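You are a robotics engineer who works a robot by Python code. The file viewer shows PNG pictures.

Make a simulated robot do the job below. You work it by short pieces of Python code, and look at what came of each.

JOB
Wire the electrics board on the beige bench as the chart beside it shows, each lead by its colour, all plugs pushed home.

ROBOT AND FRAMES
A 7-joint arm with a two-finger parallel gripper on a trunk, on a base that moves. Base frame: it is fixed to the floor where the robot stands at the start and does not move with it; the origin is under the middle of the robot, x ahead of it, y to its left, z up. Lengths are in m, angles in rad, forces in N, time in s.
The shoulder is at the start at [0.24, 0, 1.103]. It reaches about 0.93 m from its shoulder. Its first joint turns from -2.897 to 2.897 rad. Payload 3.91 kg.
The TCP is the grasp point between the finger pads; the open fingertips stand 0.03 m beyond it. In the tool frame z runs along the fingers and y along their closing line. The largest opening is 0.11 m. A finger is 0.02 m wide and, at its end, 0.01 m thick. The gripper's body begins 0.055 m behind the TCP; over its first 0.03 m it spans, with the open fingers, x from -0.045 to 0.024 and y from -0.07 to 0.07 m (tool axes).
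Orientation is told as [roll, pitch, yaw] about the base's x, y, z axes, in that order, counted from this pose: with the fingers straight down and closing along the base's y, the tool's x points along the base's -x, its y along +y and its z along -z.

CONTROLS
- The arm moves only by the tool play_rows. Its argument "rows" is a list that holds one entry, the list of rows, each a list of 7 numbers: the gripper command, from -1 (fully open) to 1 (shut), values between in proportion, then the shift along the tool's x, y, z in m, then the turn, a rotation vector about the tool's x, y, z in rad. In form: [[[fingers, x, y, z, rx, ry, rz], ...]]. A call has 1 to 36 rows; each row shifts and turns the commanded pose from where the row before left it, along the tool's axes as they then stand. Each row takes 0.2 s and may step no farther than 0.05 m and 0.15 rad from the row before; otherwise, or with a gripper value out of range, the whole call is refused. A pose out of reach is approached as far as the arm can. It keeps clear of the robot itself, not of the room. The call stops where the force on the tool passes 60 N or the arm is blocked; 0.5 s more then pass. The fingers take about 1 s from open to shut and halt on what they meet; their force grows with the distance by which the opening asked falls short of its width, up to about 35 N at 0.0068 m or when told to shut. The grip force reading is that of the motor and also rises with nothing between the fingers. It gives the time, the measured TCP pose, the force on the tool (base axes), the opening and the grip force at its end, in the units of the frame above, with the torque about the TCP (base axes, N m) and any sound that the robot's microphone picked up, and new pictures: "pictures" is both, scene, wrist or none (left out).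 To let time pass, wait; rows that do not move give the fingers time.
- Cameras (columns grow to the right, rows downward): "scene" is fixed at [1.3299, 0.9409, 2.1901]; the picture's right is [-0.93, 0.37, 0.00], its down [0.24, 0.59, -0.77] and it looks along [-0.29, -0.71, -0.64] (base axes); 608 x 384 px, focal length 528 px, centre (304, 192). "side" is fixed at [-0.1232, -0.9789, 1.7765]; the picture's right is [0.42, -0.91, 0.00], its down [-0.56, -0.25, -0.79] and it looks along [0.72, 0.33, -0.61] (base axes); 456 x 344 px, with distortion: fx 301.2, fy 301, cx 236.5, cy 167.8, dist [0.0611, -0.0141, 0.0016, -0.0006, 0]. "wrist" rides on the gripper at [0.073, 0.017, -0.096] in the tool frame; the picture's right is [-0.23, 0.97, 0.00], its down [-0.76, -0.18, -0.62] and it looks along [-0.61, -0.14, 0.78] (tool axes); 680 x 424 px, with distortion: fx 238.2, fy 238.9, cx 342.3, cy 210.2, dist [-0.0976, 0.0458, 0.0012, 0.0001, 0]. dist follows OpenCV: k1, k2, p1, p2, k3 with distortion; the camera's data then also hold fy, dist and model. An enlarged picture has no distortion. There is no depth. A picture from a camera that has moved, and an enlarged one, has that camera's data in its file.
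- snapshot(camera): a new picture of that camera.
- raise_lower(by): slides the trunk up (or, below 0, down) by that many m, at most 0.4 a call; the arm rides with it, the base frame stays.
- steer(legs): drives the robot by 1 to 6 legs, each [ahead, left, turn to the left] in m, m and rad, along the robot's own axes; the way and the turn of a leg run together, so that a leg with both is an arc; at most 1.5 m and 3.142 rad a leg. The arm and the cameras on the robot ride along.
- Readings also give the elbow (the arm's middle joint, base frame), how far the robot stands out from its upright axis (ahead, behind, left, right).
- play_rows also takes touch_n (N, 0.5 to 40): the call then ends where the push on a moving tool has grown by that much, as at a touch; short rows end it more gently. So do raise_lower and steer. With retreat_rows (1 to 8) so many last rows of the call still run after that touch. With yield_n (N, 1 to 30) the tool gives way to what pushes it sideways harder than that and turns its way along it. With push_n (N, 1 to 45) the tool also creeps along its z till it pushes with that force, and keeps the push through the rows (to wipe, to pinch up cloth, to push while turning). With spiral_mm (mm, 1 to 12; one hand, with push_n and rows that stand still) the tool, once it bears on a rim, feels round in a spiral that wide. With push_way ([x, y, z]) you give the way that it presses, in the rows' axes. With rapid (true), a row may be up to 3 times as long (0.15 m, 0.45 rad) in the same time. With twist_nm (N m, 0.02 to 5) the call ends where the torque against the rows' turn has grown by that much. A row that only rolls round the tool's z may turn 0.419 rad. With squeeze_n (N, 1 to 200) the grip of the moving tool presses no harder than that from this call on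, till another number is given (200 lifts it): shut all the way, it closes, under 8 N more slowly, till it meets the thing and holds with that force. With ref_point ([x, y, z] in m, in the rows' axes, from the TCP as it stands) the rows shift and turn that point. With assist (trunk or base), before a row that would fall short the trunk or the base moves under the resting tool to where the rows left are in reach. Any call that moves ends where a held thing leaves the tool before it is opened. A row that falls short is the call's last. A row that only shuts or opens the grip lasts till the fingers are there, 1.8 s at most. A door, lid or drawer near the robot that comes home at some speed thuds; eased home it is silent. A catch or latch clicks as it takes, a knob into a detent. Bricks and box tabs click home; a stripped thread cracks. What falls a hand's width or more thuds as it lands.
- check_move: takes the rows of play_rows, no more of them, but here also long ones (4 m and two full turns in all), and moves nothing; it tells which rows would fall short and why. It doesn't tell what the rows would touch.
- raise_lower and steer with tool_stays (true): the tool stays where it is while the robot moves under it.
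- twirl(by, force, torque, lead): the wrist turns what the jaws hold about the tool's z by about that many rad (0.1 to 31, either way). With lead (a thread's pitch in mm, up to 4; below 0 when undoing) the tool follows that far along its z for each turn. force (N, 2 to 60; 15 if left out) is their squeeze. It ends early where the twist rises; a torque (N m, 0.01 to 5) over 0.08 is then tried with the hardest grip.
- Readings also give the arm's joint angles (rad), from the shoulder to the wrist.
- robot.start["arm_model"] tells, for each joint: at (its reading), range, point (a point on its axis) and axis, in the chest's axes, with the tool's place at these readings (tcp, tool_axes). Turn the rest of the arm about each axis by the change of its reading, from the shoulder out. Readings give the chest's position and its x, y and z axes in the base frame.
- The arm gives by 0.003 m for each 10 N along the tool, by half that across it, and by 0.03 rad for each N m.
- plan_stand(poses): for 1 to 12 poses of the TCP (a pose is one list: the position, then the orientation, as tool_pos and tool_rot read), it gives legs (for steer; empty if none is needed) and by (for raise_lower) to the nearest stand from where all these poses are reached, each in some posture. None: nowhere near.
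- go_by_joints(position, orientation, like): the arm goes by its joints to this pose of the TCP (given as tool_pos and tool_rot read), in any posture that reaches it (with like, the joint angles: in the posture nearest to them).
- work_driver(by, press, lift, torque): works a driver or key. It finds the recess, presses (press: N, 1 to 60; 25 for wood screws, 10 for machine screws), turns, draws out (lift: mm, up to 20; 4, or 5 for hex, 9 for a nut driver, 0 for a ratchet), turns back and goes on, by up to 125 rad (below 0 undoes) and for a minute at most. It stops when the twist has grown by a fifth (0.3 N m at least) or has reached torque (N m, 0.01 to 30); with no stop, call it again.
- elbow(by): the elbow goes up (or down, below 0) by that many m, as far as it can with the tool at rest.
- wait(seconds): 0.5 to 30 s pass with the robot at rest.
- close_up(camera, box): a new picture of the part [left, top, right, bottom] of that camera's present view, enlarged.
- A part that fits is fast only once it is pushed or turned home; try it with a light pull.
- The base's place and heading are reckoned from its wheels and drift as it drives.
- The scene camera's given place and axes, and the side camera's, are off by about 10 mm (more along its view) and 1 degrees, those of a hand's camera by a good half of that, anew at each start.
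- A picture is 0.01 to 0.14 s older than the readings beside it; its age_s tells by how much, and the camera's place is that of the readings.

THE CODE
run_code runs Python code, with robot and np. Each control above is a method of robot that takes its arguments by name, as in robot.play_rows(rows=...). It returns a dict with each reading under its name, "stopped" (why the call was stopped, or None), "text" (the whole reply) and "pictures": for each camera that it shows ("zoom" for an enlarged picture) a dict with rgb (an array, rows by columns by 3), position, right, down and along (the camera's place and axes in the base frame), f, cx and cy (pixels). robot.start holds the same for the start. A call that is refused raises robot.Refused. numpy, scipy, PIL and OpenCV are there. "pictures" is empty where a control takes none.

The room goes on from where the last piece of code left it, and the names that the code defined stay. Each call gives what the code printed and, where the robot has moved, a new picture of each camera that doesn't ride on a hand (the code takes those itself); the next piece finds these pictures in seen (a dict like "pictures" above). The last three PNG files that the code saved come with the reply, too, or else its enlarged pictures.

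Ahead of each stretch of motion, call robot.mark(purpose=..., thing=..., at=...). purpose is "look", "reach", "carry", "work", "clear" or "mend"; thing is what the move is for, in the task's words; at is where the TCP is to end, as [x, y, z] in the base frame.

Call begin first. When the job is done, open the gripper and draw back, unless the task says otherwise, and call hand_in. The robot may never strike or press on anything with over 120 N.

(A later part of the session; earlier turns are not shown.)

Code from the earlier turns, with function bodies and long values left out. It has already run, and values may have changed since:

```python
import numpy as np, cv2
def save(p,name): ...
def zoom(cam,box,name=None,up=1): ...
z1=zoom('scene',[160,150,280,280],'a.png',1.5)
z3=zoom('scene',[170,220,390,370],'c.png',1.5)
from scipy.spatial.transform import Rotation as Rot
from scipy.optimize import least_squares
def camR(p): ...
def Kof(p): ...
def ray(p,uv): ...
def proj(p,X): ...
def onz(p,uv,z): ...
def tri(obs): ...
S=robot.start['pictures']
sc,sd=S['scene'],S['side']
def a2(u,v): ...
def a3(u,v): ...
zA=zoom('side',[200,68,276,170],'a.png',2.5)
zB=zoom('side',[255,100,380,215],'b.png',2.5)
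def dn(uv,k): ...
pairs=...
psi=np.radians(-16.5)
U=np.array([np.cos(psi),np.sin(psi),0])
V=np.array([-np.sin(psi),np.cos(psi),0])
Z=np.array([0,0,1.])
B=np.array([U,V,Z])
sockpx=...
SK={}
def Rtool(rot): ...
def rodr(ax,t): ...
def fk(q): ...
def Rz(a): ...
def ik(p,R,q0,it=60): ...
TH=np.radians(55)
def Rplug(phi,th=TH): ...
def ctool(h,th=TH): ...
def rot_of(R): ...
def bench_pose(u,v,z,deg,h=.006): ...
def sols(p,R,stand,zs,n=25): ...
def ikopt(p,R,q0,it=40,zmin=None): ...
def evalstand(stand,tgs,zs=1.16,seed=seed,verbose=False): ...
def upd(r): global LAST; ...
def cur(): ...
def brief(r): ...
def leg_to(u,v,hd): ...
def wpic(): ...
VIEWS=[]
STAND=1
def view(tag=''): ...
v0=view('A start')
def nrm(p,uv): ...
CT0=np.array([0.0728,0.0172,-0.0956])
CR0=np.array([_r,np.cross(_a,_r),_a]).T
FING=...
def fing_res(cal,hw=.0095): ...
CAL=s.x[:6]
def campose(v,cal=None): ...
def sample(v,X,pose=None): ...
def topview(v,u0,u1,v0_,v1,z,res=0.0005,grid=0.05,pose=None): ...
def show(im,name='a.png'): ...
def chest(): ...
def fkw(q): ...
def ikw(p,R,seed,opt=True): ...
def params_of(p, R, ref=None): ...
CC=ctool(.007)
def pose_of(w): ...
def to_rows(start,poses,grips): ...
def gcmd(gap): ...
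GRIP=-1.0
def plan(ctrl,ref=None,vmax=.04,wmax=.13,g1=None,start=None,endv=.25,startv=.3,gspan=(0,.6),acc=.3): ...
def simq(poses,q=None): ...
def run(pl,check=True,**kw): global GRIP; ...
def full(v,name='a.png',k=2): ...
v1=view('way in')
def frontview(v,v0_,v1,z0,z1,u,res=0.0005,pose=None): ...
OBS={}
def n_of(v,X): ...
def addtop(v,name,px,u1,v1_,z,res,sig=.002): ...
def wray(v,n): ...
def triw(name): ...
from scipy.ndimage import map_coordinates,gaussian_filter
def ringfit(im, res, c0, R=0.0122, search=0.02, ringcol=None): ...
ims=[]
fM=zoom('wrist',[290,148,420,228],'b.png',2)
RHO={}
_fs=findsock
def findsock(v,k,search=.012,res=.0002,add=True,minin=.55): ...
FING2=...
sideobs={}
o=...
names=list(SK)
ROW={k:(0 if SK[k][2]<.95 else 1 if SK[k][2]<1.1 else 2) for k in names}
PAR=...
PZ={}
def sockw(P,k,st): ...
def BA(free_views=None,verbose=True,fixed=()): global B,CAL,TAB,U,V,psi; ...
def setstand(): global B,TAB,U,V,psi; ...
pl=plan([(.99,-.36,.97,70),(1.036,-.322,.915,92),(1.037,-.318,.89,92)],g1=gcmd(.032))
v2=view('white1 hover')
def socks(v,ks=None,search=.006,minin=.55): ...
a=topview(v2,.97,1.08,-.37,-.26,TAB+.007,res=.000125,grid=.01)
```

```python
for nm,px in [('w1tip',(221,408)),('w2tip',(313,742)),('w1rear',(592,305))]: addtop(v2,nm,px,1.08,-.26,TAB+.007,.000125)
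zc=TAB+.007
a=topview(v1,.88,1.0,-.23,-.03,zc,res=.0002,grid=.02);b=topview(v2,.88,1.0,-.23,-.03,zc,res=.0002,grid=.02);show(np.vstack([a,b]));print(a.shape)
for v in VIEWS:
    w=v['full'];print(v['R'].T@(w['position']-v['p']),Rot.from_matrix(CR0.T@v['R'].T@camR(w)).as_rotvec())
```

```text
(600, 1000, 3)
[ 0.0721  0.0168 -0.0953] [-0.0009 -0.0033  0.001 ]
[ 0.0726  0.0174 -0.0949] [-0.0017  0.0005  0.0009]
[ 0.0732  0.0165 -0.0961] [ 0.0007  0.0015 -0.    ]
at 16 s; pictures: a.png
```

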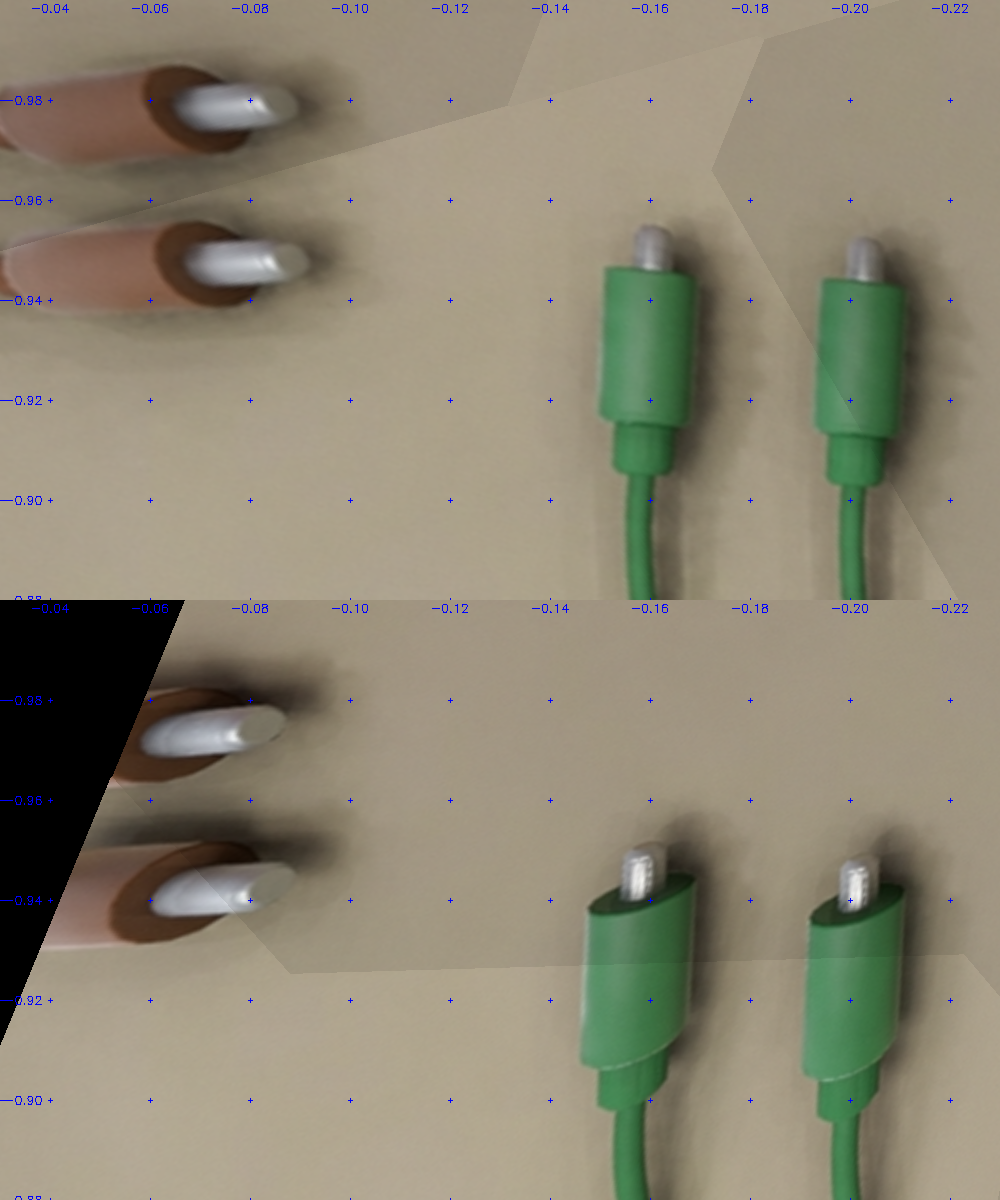

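```python
for nm,pa,pb in [('gr2tip',(653,240),(644,858)),('gr1tip',(866,250),(859,868)),('b1tip',(274,105),(257,724)),('b2tip',(287,262),(268,885))]:
    addtop(v1,nm,pa,1.0,-.03,zc,.0002);addtop(v2,nm,(pb[0],pb[1]-600),1.0,-.03,zc,.0002)
PZ['gr1tip']=PZ['gr2tip']=(.007,.0005)
BA();print(np.degrees(psi))
for k in ['w1tip','w1rear','w2tip','gr1tip','gr2tip','b1tip','b2tip']: print(k,B@PAR['p_'+k])
print(params_of(*cur(),ref=90))
```

```text
cal [-0.0064 -0.0016 -0.0019 -0.0096  0.0024  0.0003] +- [0.0004 0.0006 0.0011 0.0024 0.0019 0.0027]
rz [0.9074 1.0379 1.1633] +- [0.0014 0.0014 0.0018]
ring [0.0126] +- [0.0001]
tab [0.8484] +- [0.0013]
fing [ 0.0098  0.0006 -0.0004] +- [0.0002 0.0003 0.0006]
st1 [-0.2884  1.1235  0.    ] +- [0.0039 0.0018 0.0001]
rms 0.3 worst [(0, 'w2tip', array([ 0.0021, -0.0003])), (0, 'w1tip', array([ 0.0015, -0.0001])), (1, 'w1tip', array([0.0011, 0.0007]))]
 adj 0 [ 0.2  0.2  0.   0.8 -1.   0.7]
 adj 1 [-0.3 -0.2  0.1  0.1  0.4 -0.4]
 adj 2 [ 0.1  0.1 -0.1 -0.4 -0.2  0.5]
-16.526511166364635
w1tip [ 1.0293 -0.2905  0.8557]
w1rear [ 1.0419 -0.3359  0.8553]
w2tip [ 0.9886 -0.302   0.856 ]
gr1tip [ 0.9483 -0.2067  0.8554]
gr2tip [ 0.9502 -0.1647  0.8554]
b1tip [ 0.9766 -0.0899  0.8558]
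b2tip [ 0.9455 -0.0927  0.8561]
[ 1.0374 -0.3188  0.8875 91.9496 54.6628]
at 16 s; pictures: none, as the robot has not moved
```

```python
def line(ws,g=None,start=None):
    global GRIP
    start=start or cur();poses=[pose_of(list(w)+[55]*(5-len(w))) for w in ws];g=GRIP if g is None else g
    return dict(rows=to_rows(start,poses,[g]*len(poses)),poses=poses,g=g,W=np.array([list(w)+[55]*(5-len(w)) for w in ws]))
zs=[.883,.878,.873,.868,.864,.861,.859,.858,.857,.856,.855,.854,.853,.852]
ws=[(np.interp(z,[.865,.888],[1.0356,1.0374]),np.interp(z,[.865,.888],[-.3131,-.3188]),z,np.interp(z,[.865,.888],[95,92])) for z in zs]
pl=line(ws)
robot.mark(purpose='reach',thing='white lead',at=[float(x) for x in pl['poses'][-4][0]])
run(pl,touch_n=3)
def near(name='a.png',box=(270,140,430,260),k=1.5): return zoom('wrist',list(box),name,k)
zz=near()
```

```text
stopped: stopped in row 13: the force on the tool changed by as much as was asked; the commanded pose now lies on the row's line, as far along as the tool got | t 19.2 tcp [ 0.9011 -0.6113  0.8767] bench [ 1.0378 -0.3297  0.8767] rot [ 0.003  0.962 -1.771] F [-0.2518 -0.9092  0.7   ] T [ 0.01 -0.03  0.03] gap 0.0321 gf 0.5
   q [-0.55  1.48  1.92  0.91  2.27  1.71 -2.1 ] elbow [ 0.7153 -0.4136  1.1063] chest z 1.15
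   >> joints allow a turn about the tool's z of: [5.061, -1.047]
   >> stopped in row 13: the force on the tool changed by as much as was asked; the commanded pose now lies on the row's line, as far along as the tool got
   err mm [ 0.7 -0.4  6.3] rad [ 0.0022 -0.0015 -0.0015] params [ 1.0364 -0.3134  0.8583 94.9147 55.1187]
at 19 s; pictures: scene, side, a.png
```

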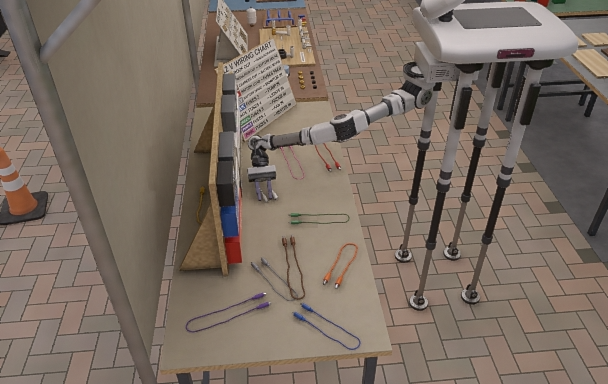

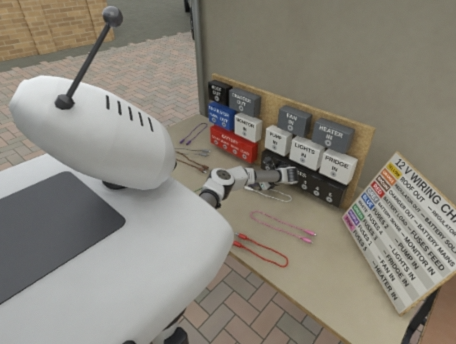

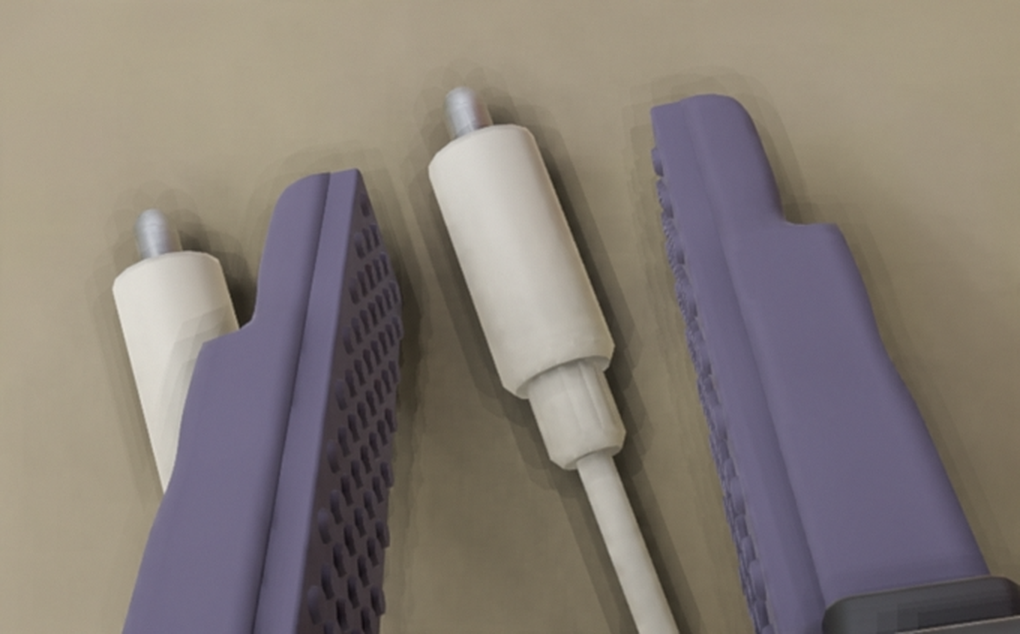

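```python
v3=view('white1 down')
socks(v3)
zc=TAB+.007
a=topview(v3,.97,1.08,-.37,-.26,zc,res=.000125,grid=.01);show(a,'b.png')
zs_=zoom('scene',[240,165,290,205],'a.png',1.5)
```

```text
FEED d mm [-0.3 -1.9] r 0.0129 q 1.0 |
at 19 s; pictures: b.png, a.png
```

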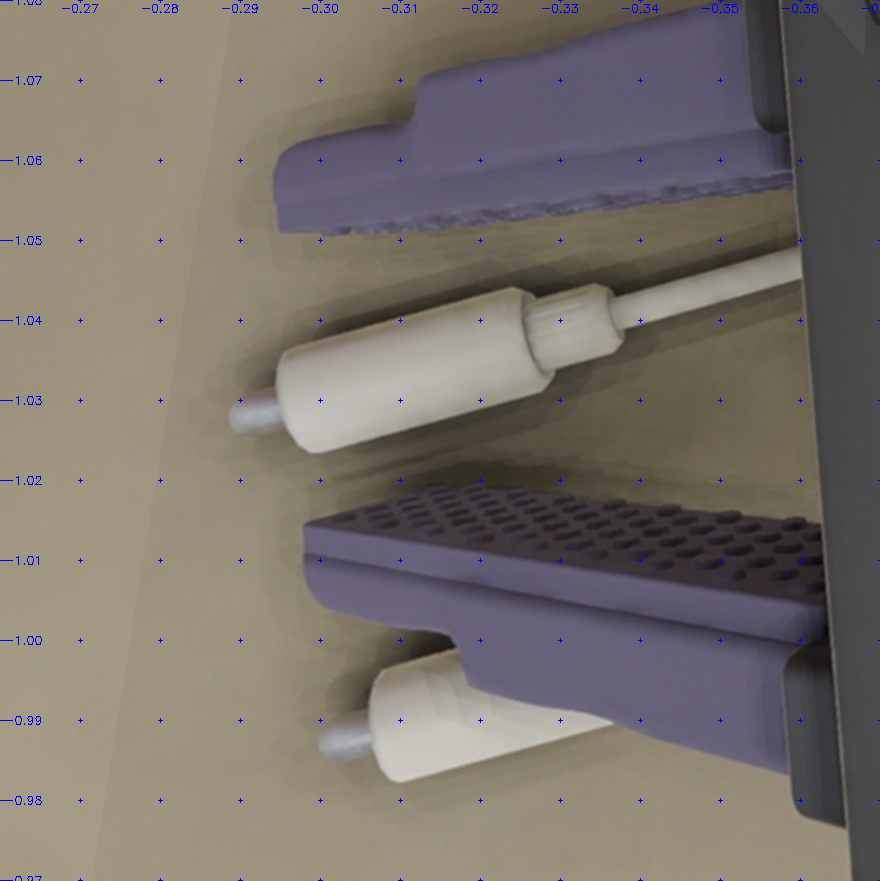

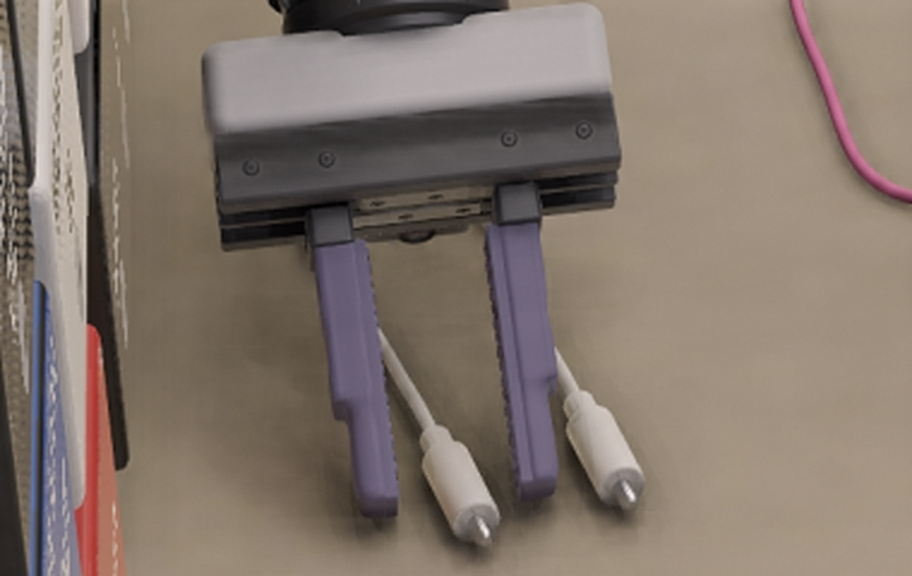

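```python
for nm,px in [('w1tip',(250,416)),('w2tip',(340,742)),('w1rear',(612,315))]: addtop(v3,nm,px,1.08,-.26,zc,.000125)
BA()
for k in ['w1tip','w1rear','w2tip']: print(k,B@PAR['p_'+k])
def tool_from_cam(v):
    w=v['full'];u_,_,vt=np.linalg.svd(camR(w));R=u_@vt@CR0.T;return w['position']-R@CT0,R
print(params_of(*tool_from_cam(v3),ref=90))
def grip(g,dz=0.,**kw):
    global GRIP
    p,R=cur();rows=[]
    if dz: rows.append([GRIP]+list(map(float,R.T@(Z*dz)))+[0,0,0])
    rows.append([g,0,0,0,0,0,0]);r=upd(robot.play_rows(rows=[rows],**kw));GRIP=g;brief(r);return r
grip(1.0,dz=.0005)
v4=view('white1 held');print(params_of(*tool_from_cam(v4),ref=90))
def heldview(v,res=.0001,dz=0.,half=.03,grid=True):
    # orthophoto in the plug's plane, in the hand's own axes: up = along the plug
    p,R=tool_from_cam(v);pose=(p+R@(CT0+CR0@CAL[:3]),R@CR0@Rot.from_rotvec(CAL[3:]).as_matrix())
    a=R@np.array([np.cos(TH),0,np.sin(TH)]);up=R@np.array([np.sin(TH),0,-np.cos(TH)]);y=R[:,1]
    ss=np.arange(.04,-.035,-res);ys=np.arange(-half,half,res)
    im=sample(v,p+R@CC+up*dz+ss[:,None,None]*a+ys[None,:,None]*y,pose)
    if grid:
        x0=int(round(half/res))
        for s in np.arange(-.03,.04,.005):
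            yy=int(round((.04-s)/res));cv2.line(im,(x0-4,yy),(x0+4,yy),(255,0,0),1);cv2.putText(im,f'{s*1000:.0f}',(2,yy+4),0,.4,(0,0,255),1);cv2.line(im,(25,yy),(35,yy),(0,0,255),1)
        for yy in range(0,im.shape[0],6): im[yy,x0]=(255,0,0)
    return im
show(heldview(v4,dz=-.002))
```

```text
cal [-0.0063 -0.0016 -0.0021 -0.0102  0.0016  0.0002] +- [0.0004 0.0006 0.001  0.0023 0.0019 0.0027]
rz [0.9076 1.0379 1.1631] +- [0.0012 0.0013 0.0018]
ring [0.0126] +- [0.0001]
tab [0.8487] +- [0.0012]
fing [ 0.0098  0.0006 -0.0004] +- [0.0002 0.0003 0.0006]
st1 [-0.288   1.1228  0.    ] +- [0.0039 0.0017 0.0001]
rms 0.33 worst [(0, 'w2tip', array([ 0.0021, -0.0004])), (0, 'w1tip', array([ 0.0014, -0.0001])), (1, 'w1tip', array([0.0012, 0.0007]))]
 adj 0 [ 0.2  0.2 -0.   0.8 -0.6  0.8]
 adj 1 [-0.4 -0.3  0.  -0.4  0.9 -0.6]
 adj 2 [-0.4 -0.  -0.3 -0.3  0.7  0.3]
 adj 3 [ 0.6  0.1  0.3  0.2 -0.8  0.3]
w1tip [ 1.0286 -0.2914  0.856 ]
w1rear [ 1.0412 -0.3366  0.8556]
w2tip [ 0.988  -0.3028  0.8563]
[ 1.0351 -0.3153  0.8561 94.6669 55.0199]
stopped: None | t 20.0 tcp [ 0.9004 -0.6119  0.8767] bench [ 1.0371 -0.3309  0.8767] rot [ 0.005  0.962 -1.771] F [-0.1634 -0.1527  0.6   ] T [-0.02  0.   -0.01] gap 0.0122 gf 35.0
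   q [-0.55  1.48  1.92  0.91  2.27  1.71 -2.1 ] elbow [ 0.7189 -0.4111  1.1059] chest z 1.15
   >> joints allow a turn about the tool's z of: [5.061, -1.047]
[ 1.0359 -0.3149  0.857  94.8826 55.0195]
at 20 s; pictures: scene, side, a.png
```

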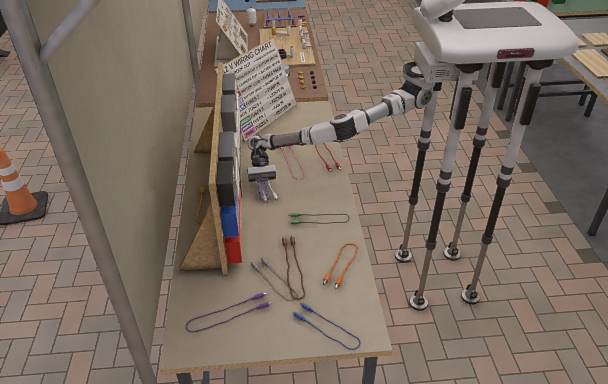

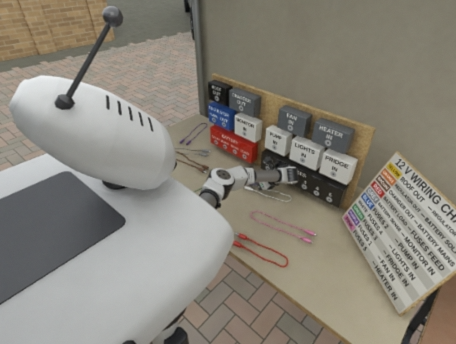

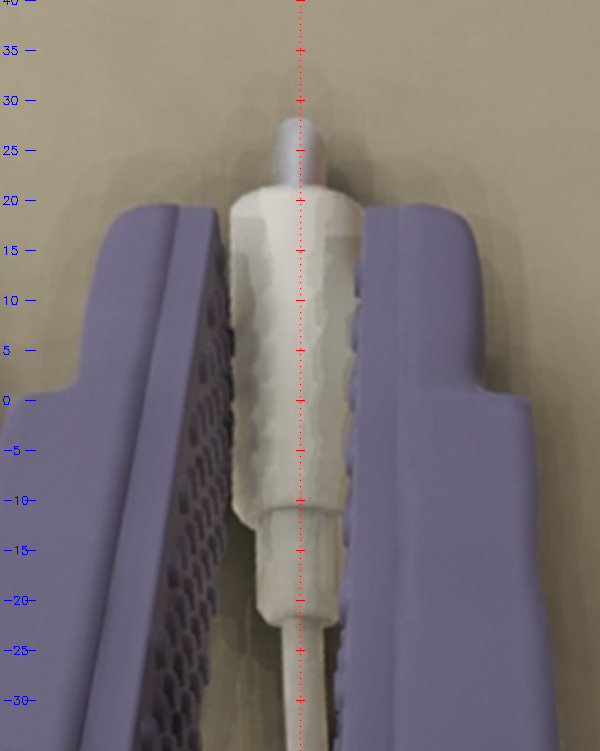

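```python
def sk(k): return B@SK[k]
TIP=.0275;DZ=-.001
s=sk('F4');print(s)
pl=plan([(1.03,-.32,.92,90),(.99,-.45,.94,35),(1.02,s[1],.915,0),(s[0]-TIP-.02,s[1],s[2]-DZ,0)],vmax=.035)
print(len(pl['rows']));print(np.round(simq(pl['poses']),2)[::4])
robot.mark(purpose='carry',thing='white lead',at=[float(x) for x in pl['poses'][-1][0]])
run(pl)
v5=view('F4 front');full(v5);print(params_of(*tool_from_cam(v5),ref=0))
im=socks(v5);show(heldview(v5,dz=DZ),'b.png');show(im,'c.png')
```

```text
[ 1.1228 -0.5987  0.9076]
16
[[-0.58  1.51  1.92  1.    2.27  1.73 -2.1   0.  ]
 [-0.79  1.68  1.91  1.59  2.35  1.65 -2.06  0.  ]
 [-0.88  1.75  1.93  1.91  2.49  1.41 -1.94  0.  ]
 [-0.86  1.75  1.96  1.98  2.63  1.07 -1.76  0.  ]]
stopped: None | t 23.7 tcp [ 0.8454 -0.8755  0.9272] bench [ 1.0593 -0.5993  0.9272] rot [-0.001  0.959  2.856] F [-0.4971  0.2699  0.3   ] T [-0.01  0.   -0.02] gap 0.0122 gf 34.4
   q [-0.76  1.71  1.97  1.78  2.61  0.86 -1.62] elbow [ 0.6764 -0.346   1.1879] chest z 1.1498
   >> joints allow a turn about the tool's z of: [5.236, -2.269]
   err mm [ 0.3 -0.6  0.2] rad [0.0006 0.0009 0.0033] params [ 1.0755 -0.5992  0.9088  0.1865 54.9467]
[ 1.0753 -0.5995  0.9079  0.0934 54.9249]
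FEED d mm [-1.   1.2] r 0.0126 q 1.0 | F1 d mm [-0.6  1. ] r 0.0126 q 1.0 | F2 d mm [-0.3  0.8] r 0.0126 q 1.0 | F3 d mm [-0.1  0.6] r 0.0127 q 1.0 | F4 d mm [-0.   0.6] r 0.0127 q 1.0 | F5 d mm [-0.   0.4] r 0.0127 q 1.0 |
at 24 s; pictures: scene, side, a.png, b.png, c.png
```

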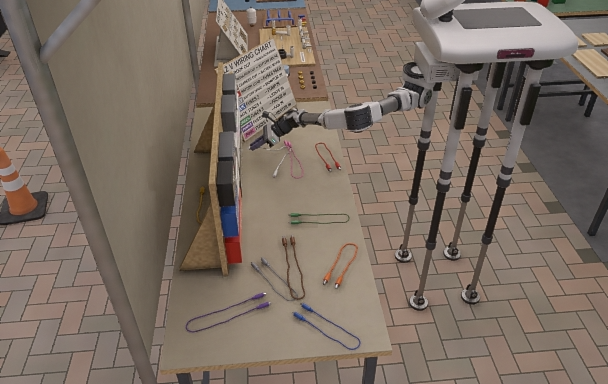

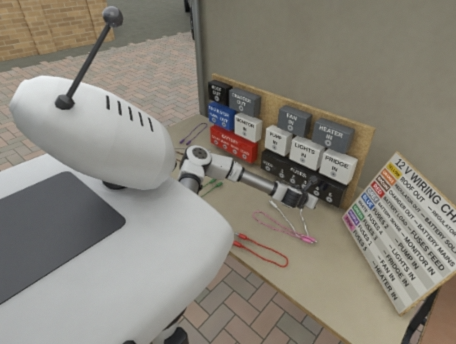

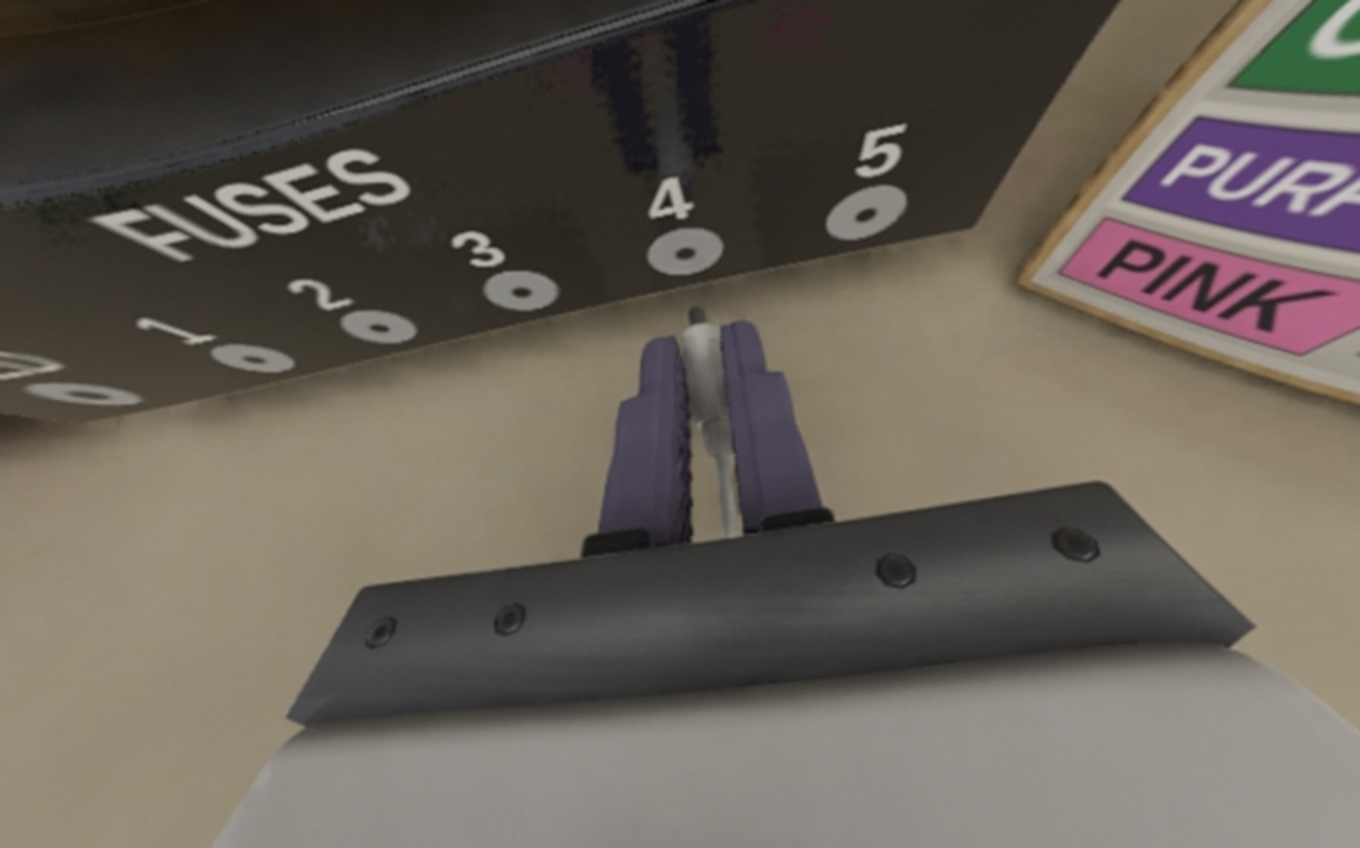

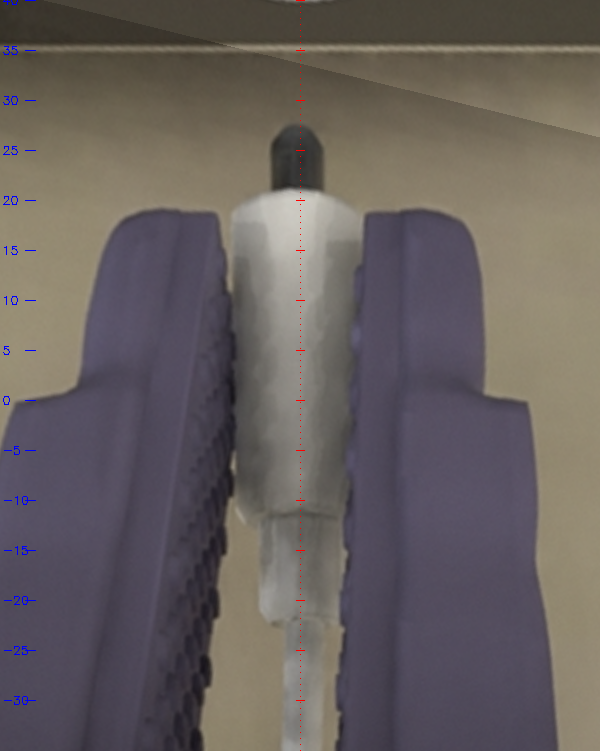

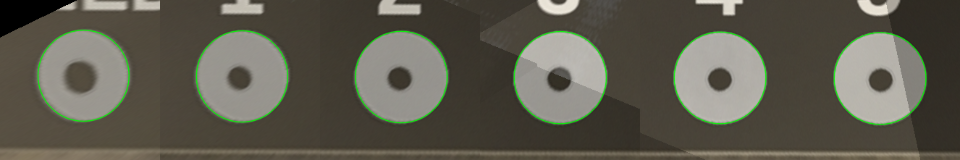

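```python
BA()
def true_tool(v):
    t,R=campose(v);Rt=R@(CR0@Rot.from_rotvec(CAL[3:]).as_matrix()).T
    return t-Rt@(CT0+CR0@CAL[:3]),Rt
def offs(v,k,tip,dz,dy=0.):
    p,R=true_tool(v);a=R@np.array([np.cos(TH),0,np.sin(TH)]);up=R@np.array([np.sin(TH),0,-np.cos(TH)])
    T=p+R@CC+a*tip+up*dz+R[:,1]*dy
    d=B@(SK[k]-T);print('socket - tip (u,v,z) mm',np.round(d*1000,1),'axis',B@a);return d
d=offs(v5,'F4',TIP,DZ,-.0003)
zs_=zoom('scene',[236,125,310,190],'a.png',1.5)
zs2=zoom('side',[262,170,332,240],'b.png',2)
```

```text
cal [-0.0064 -0.0016 -0.0021 -0.0103  0.002   0.    ] +- [0.0003 0.0005 0.0009 0.0019 0.0014 0.0021]
rz [0.9079 1.038  1.1632] +- [0.0011 0.0012 0.0017]
ring [0.0126] +- [0.0001]
tab [0.8488] +- [0.0011]
fing [ 0.0098  0.0006 -0.0005] +- [0.0002 0.0003 0.0006]
st1 [-0.2884  1.1228  0.    ] +- [0.0024 0.0011 0.0001]
rms 0.32 worst [(0, 'w2tip', array([ 0.0021, -0.0004])), (1, 'w1tip', array([0.0012, 0.0007])), (0, 'w1tip', array([ 0.0014, -0.0001]))]
 adj 1 [-0.5 -0.3  0.1 -0.1  0.4 -0.9]
 adj 2 [-0.4 -0.  -0.2 -0.1  0.5  0.1]
 adj 3 [ 0.7  0.2  0.3  0.3 -1.   0.2]
 adj 5 [ 0.   0.  -0.2 -0.   1.   0.6]
socket - tip (u,v,z) mm [19.9  0.4  1.3] axis [ 1.      0.0026 -0.0022]
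at 24 s; pictures: a.png, b.png
```

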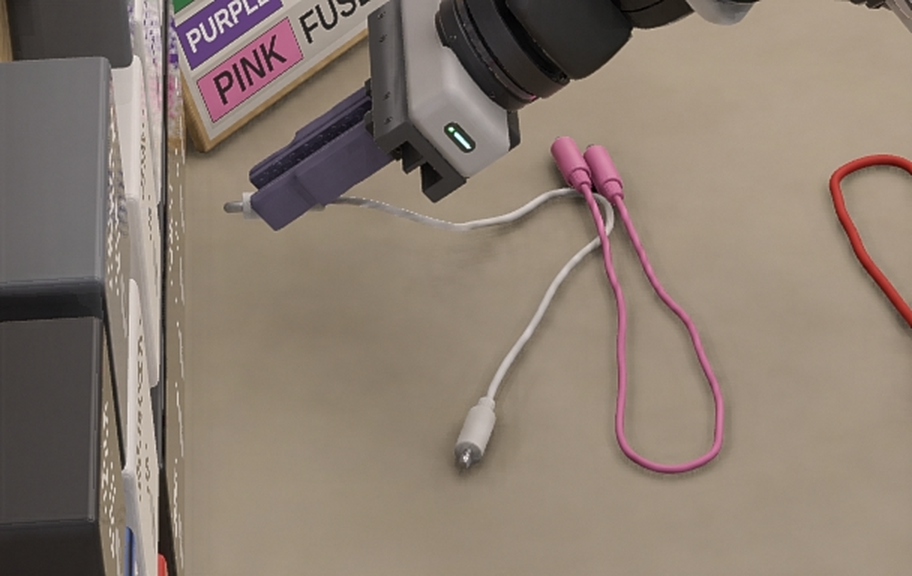

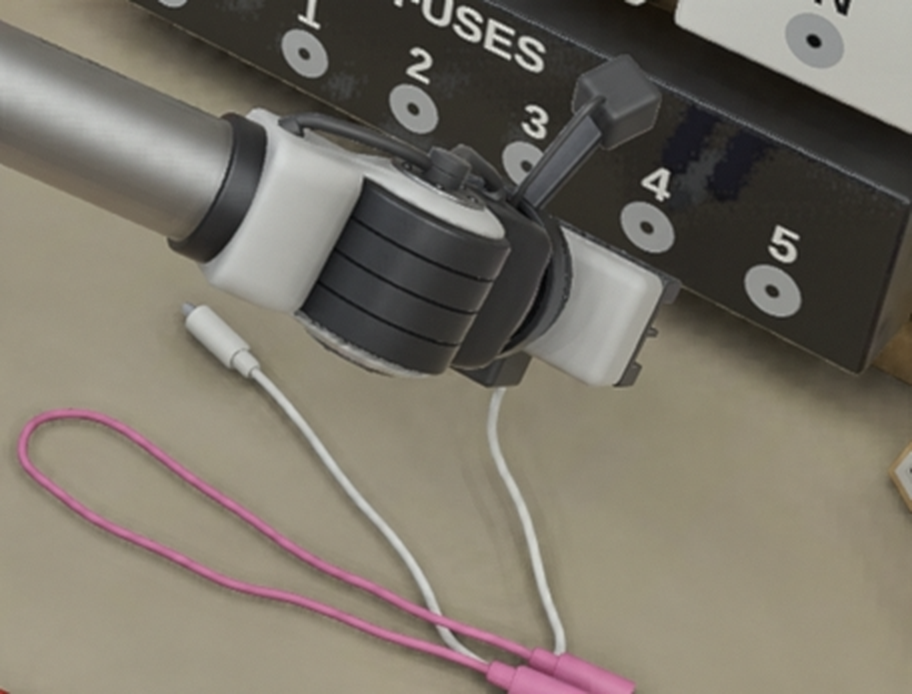

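```python
def rel(ds,g=None):
    # rows from bench-frame steps (m), orientation kept
    p,R=cur();g=GRIP if g is None else g;rows=[];poses=[];q=p.copy()
    for d in ds:
        dw=B.T@np.array(d,float);q=q+dw;rows.append([float(g)]+list(map(float,R.T@dw))+[0,0,0]);poses.append((q.copy(),R))
    return dict(rows=rows,poses=poses,g=g)
def mark(purpose,thing,pl): robot.mark(purpose=purpose,thing=thing,at=[round(float(x),4) for x in pl['poses'][-1][0]])
pl=rel([(.004,d[1]/2,d[2]/2),(.005,d[1]/2,d[2]/2),(.005,0,0),(.003,0,0)]+[(.002,0,0)]*9)
mark('work','white lead',pl)
run(pl,touch_n=15)
v6=view('F4 in');print(params_of(*tool_from_cam(v6),ref=0));offs(v6,'F4',TIP,DZ,-.0003)
near('a.png');zs_=zoom('scene',[230,130,280,165],'b.png',1.5)
```

```text
stopped: None | t 27.0 tcp [ 0.8738 -0.8837  0.9294] bench [ 1.089  -0.5987  0.9294] rot [0.003 0.953 2.858] F [-10.9407  -0.7422   2.5   ] T [ 0.05  0.13 -0.03] gap 0.0122 gf 35.5
   q [-0.71  1.72  1.98  1.66  2.55  0.8  -1.57] elbow [ 0.6891 -0.3613  1.1892] chest z 1.1486
   >> joints allow a turn about the tool's z of: [5.236, -2.269]
   >> heard: snap
   err mm [-5.4 -0.2  0.9] rad [-0.0023  0.006  -0.0013] params 
[ 1.1047 -0.5971  0.9098  0.0755 54.6587]
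socket - tip (u,v,z) mm [-9.4 -1.5 -0.8] axis [ 1.      0.0013 -0.006 ]
at 27 s; pictures: scene, side, a.png, b.png
```

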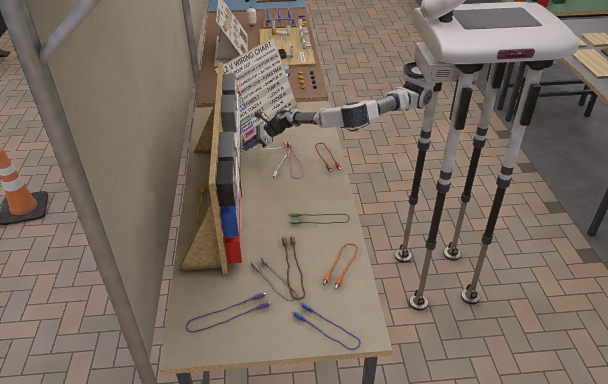

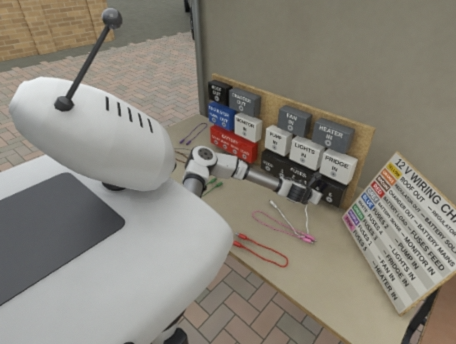

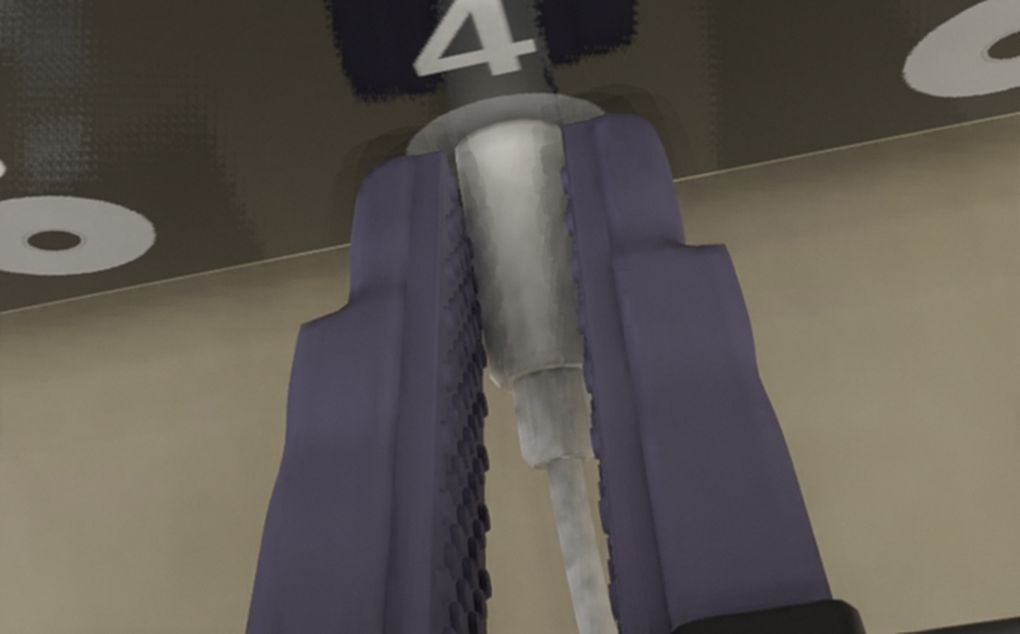

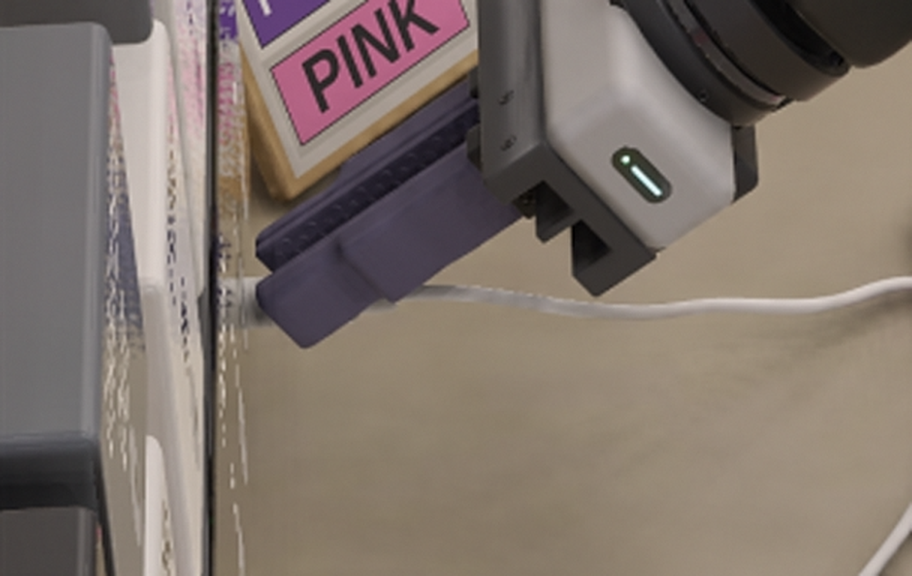

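```python
pl=rel([(-.003,0,0),(-.0025,0,0),(-.0013,0,0),(0,0,0),(0,0,0),(0,0,0)])
mark('work','white lead',pl)
run(pl,check=False)
near('a.png',k=1)
```

```text
stopped: None | t 28.3 tcp [ 0.8737 -0.8835  0.929 ] bench [ 1.0889 -0.5985  0.929 ] rot [0.002 0.964 2.855] F [ 2.7348 -1.4835  1.8   ] T [-0.08 -0.08 -0.13] gap 0.0122 gf 34.4
   q [-0.71  1.71  1.97  1.67  2.57  0.8  -1.58] elbow [ 0.6854 -0.3589  1.1836] chest z 1.1483
   >> mean force: [1.67, -2.9, 1.83]
   >> joints allow a turn about the tool's z of: [5.236, -2.269]
   err mm [ 6.6  0.2 -0.4] rad [ 0.0006 -0.011  -0.0022] params
at 28 s; pictures: scene, side, a.png
```

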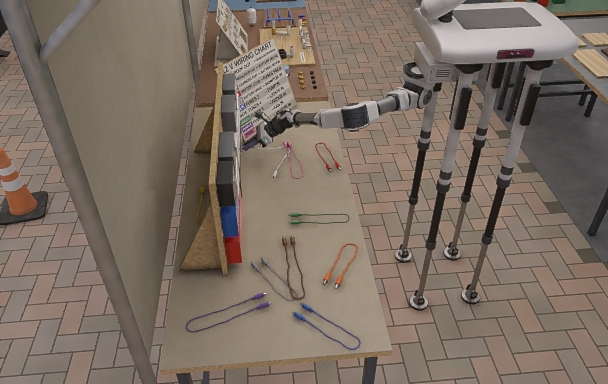

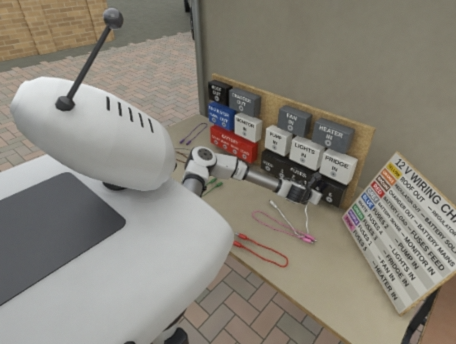

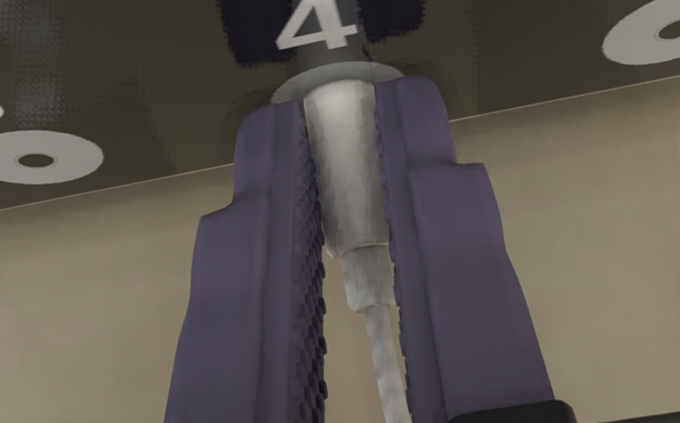

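```python
sobs=[(nrm(z1,dn(uv,1.5))[0],PAR['p_'+k]) for k,uv in {'w1tip':(662,229),'w2tip':(708,218),'gr1tip':(764,289),'gr2tip':(765,322),'b1tip':(737,383),'b2tip':(773,379),'g1tip':(596,500),'g2tip':(641,479)}.items()]
sobs.append((nrm(z3,dn((399,285),1.5))[0],PAR['p_p1tip']))
def orth(R): u_,_,vt=np.linalg.svd(R);return u_@vt
sidepose=lambda:(sd['position']+PAR['side'][:3],camR(sd)@Rot.from_rotvec(PAR['side'][3:]).as_matrix())
def fsc(x):
    t=sc['position']+x[:3];R=orth(camR(sc))@Rot.from_rotvec(x[3:]).as_matrix();r=[x[:3]/.02,x[3:]/.025]
    for n,X in sobs: c=(X-t)@R;r.append((c[:2]/c[2]-n)/.0008)
    ts,Rs=sidepose()
    for k,((pa,ua),(pb,ub)) in pairs.items():
        da=R@np.r_[nrm(pa,ua)[0],1];db=Rs@np.r_[nrm(pb,ub)[0],1];n=np.cross(da,db);n/=np.linalg.norm(n);r.append([n@(t-ts)/.002])
        if 'board' not in k:
            X=ts+db*(PAR['st1'][1]-Rz(PAR['st1'][0])[:,0]@ts)/(Rz(PAR['st1'][0])[:,0]@db);c=(X-t)@R;r.append((c[:2]/c[2]-nrm(pa,ua)[0])/.003)
    return np.concatenate(r)
s_=least_squares(fsc,np.zeros(6),loss='soft_l1');SCX=s_.x;print(SCX,np.round(s_.fun,1))
def extpose(cam):
    t,R=sidepose() if cam=='side' else (sc['position']+SCX[:3],orth(camR(sc))@Rot.from_rotvec(SCX[3:]).as_matrix())
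    a,b=PAR['st1'],PAR['st%d'%STAND]
    tb=Rz(-a[0])@t-np.array([a[1],a[2],0]);return Rz(b[0])@(tb+np.array([b[1],b[2],0])),Rz(b[0]-a[0])@R
def exttop(cam,u0,u1,v0_,v1_,z=None,res=.0005,grid=.05):
    z=TAB+.007 if z is None else z;t,R=extpose(cam);P0=S[cam]
    X=np.array([u*U+v*V+z*Z for u in (u0,u1) for v in (v0_,v1_)]);c=(X-t)@R
    uv=proj(dict(P0,position=np.zeros(3),right=np.array([1.,0,0]),down=np.array([0,1.,0]),along=np.array([0,0,1.])),c)
    H,W=P0['rgb'].shape[:2];lo=np.maximum(uv.min(0)-3,0);hi=np.minimum(uv.max(0)+3,[W,H])
    tiles=[];nx=int(np.ceil((hi[0]-lo[0])/(W/4.5)));ny=int(np.ceil((hi[1]-lo[1])/(H/4.5)))
    for i in range(nx):
        for j in range(ny):
            w_,h_=(hi-lo)/[nx,ny];x0,y0=lo+[i*w_,j*h_]
            tiles.append(robot.close_up(camera=cam,box=[int(max(0,x0-3)),int(max(0,y0-3)),int(min(W,x0+w_+4)),int(min(H,y0+h_+4))])['pictures']['zoom'])
    return topview(dict(tiles=tiles),u0,u1,v0_,v1_,z,res,grid,pose=(t,R))
a=exttop('scene',.82,1.12,-.76,-.36,res=.0005);b=exttop('side',.82,1.12,-.76,-.36,res=.0005);show(np.hstack([a,b]))
```

```text
[ 0.0037  0.0091  0.0251 -0.     -0.0105  0.0016] [ 0.2  0.5  1.3 -0.  -0.4  0.1  1.5  1.   0.9  0.8 -1.3 -0.3 -1.4 -0.2 -0.4  1.1  0.3  0.4  0.5  0.1  0.1 -0.3 -0.3 -0.9 -1.  -0.2 -0.4  0.2  0.3 -0.3 -0.4
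  0.2 -0.6 -0.1  0.2 -0.3  2.6 -0.1  1.9 -0.2  0.7 -0.2 -1.8  0.5 -1.1]
at 28 s; pictures: a.png
```

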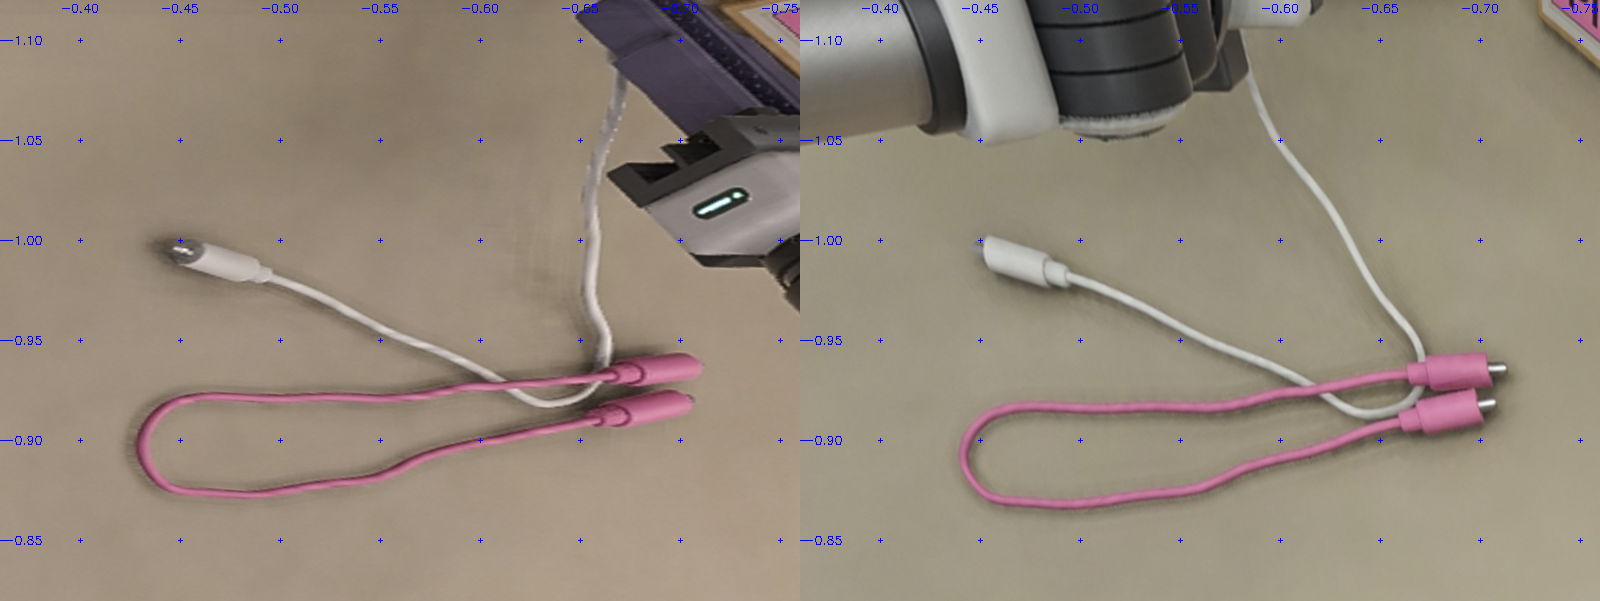

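```python
def release(thing,gap=.032):
    robot.mark(purpose='clear',thing=thing,at=[float(x) for x in cur()[0]])
    global GRIP
    g=gcmd(gap);p,R=cur()
    r=upd(robot.play_rows(rows=[[[g]+list(map(float,R.T@(U*.0012)))+[0,0,0],[g,0,0,0,0,0,0]]]));GRIP=g
    print('released: gap',r['finger_gap'],'F',B@np.array(r['contact_force']),[l for l in r['text'].split('\n') if 'heard' in l])
def hover_w(u,v,hd,back=.008,z=.888): return (u-back*np.cos(np.radians(hd)),v-back*np.sin(np.radians(hd)),z,hd)
def plugview(v,u,vv,hd,z=None,res=.0001,half=.045):
    # top view about (u,vv); up = heading hd; ticks in mm
    z=TAB+.007 if z is None else z;h=np.radians(hd);a=np.cos(h)*U+np.sin(h)*V;rgt=np.sin(h)*U-np.cos(h)*V
    ss=np.arange(half,-half,-res);ys=np.arange(-half,half,res)
    im=sample(v,u*U+vv*V+z*Z+ss[:,None,None]*a+ys[None,:,None]*rgt);c=int(round(half/res))
    for m in range(-40,41,10):
        k=int(round(m*.001/res));cv2.putText(im,str(m),(2,c-k+4),0,.4,(0,0,255),1);cv2.putText(im,str(m),(c+k-8,12),0,.4,(0,0,255),1)
        for n in range(-40,41,10): cv2.drawMarker(im,(c+int(round(n*.001/res)),c-k),(255,0,0) if n==0 else (0,0,255),cv2.MARKER_CROSS,7,1)
    global PV;PV=(u,vv,hd,res,c);return im
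def pvpt(px):
    u,vv,hd,res,c=PV;h=np.radians(hd);s=(c-px[1])*res;y=(px[0]-c)*res
    return np.array([u+s*np.cos(h)+y*np.sin(h),vv+s*np.sin(h)-y*np.cos(h)])
release('white lead')
w=params_of(*cur(),ref=0);hv=hover_w(.990,-.468,72)
pl=plan([(w[0]-.05,w[1],w[2]+.035,0),(1.0,-.55,.955,35),(hv[0]-.003,hv[1]-.01,.92,72),hv])
mark('reach','white lead',pl);run(pl)
v=view('white2 hover');full(v,k=1.5);socks(v);show(plugview(v,.990,-.468,72),'b.png')
```

```text
released: gap 0.032 F [-0.0853  0.2876  0.1   ] []
stopped: None | t 32.0 tcp [ 0.8011 -0.7511  0.9063] bench [ 0.9816 -0.4923  0.9063] rot [ 0.007  0.962 -2.167] F [-0.2876 -0.0853  0.    ] T [-0.02 -0.02 -0.01] gap 0.032 gf 0.0
   q [-0.56  1.69  2.03  1.59  2.18  1.77 -2.33] elbow [ 0.7162 -0.4028  1.1811] chest z 1.152
   >> joints allow a turn about the tool's z of: [5.411, -0.873]
   err mm [-0.9 -1.1 -0.1] rad [ 0.0007 -0.0044  0.0006] params [ 0.9867 -0.4767  0.8879 72.034  55.1194]
F1 d mm [0.7 0.2] r 0.0128 q 0.5 | F2 d mm [0.5 0. ] r 0.0127 q 1.0 |
at 32 s; pictures: scene, side, a.png, b.png
```

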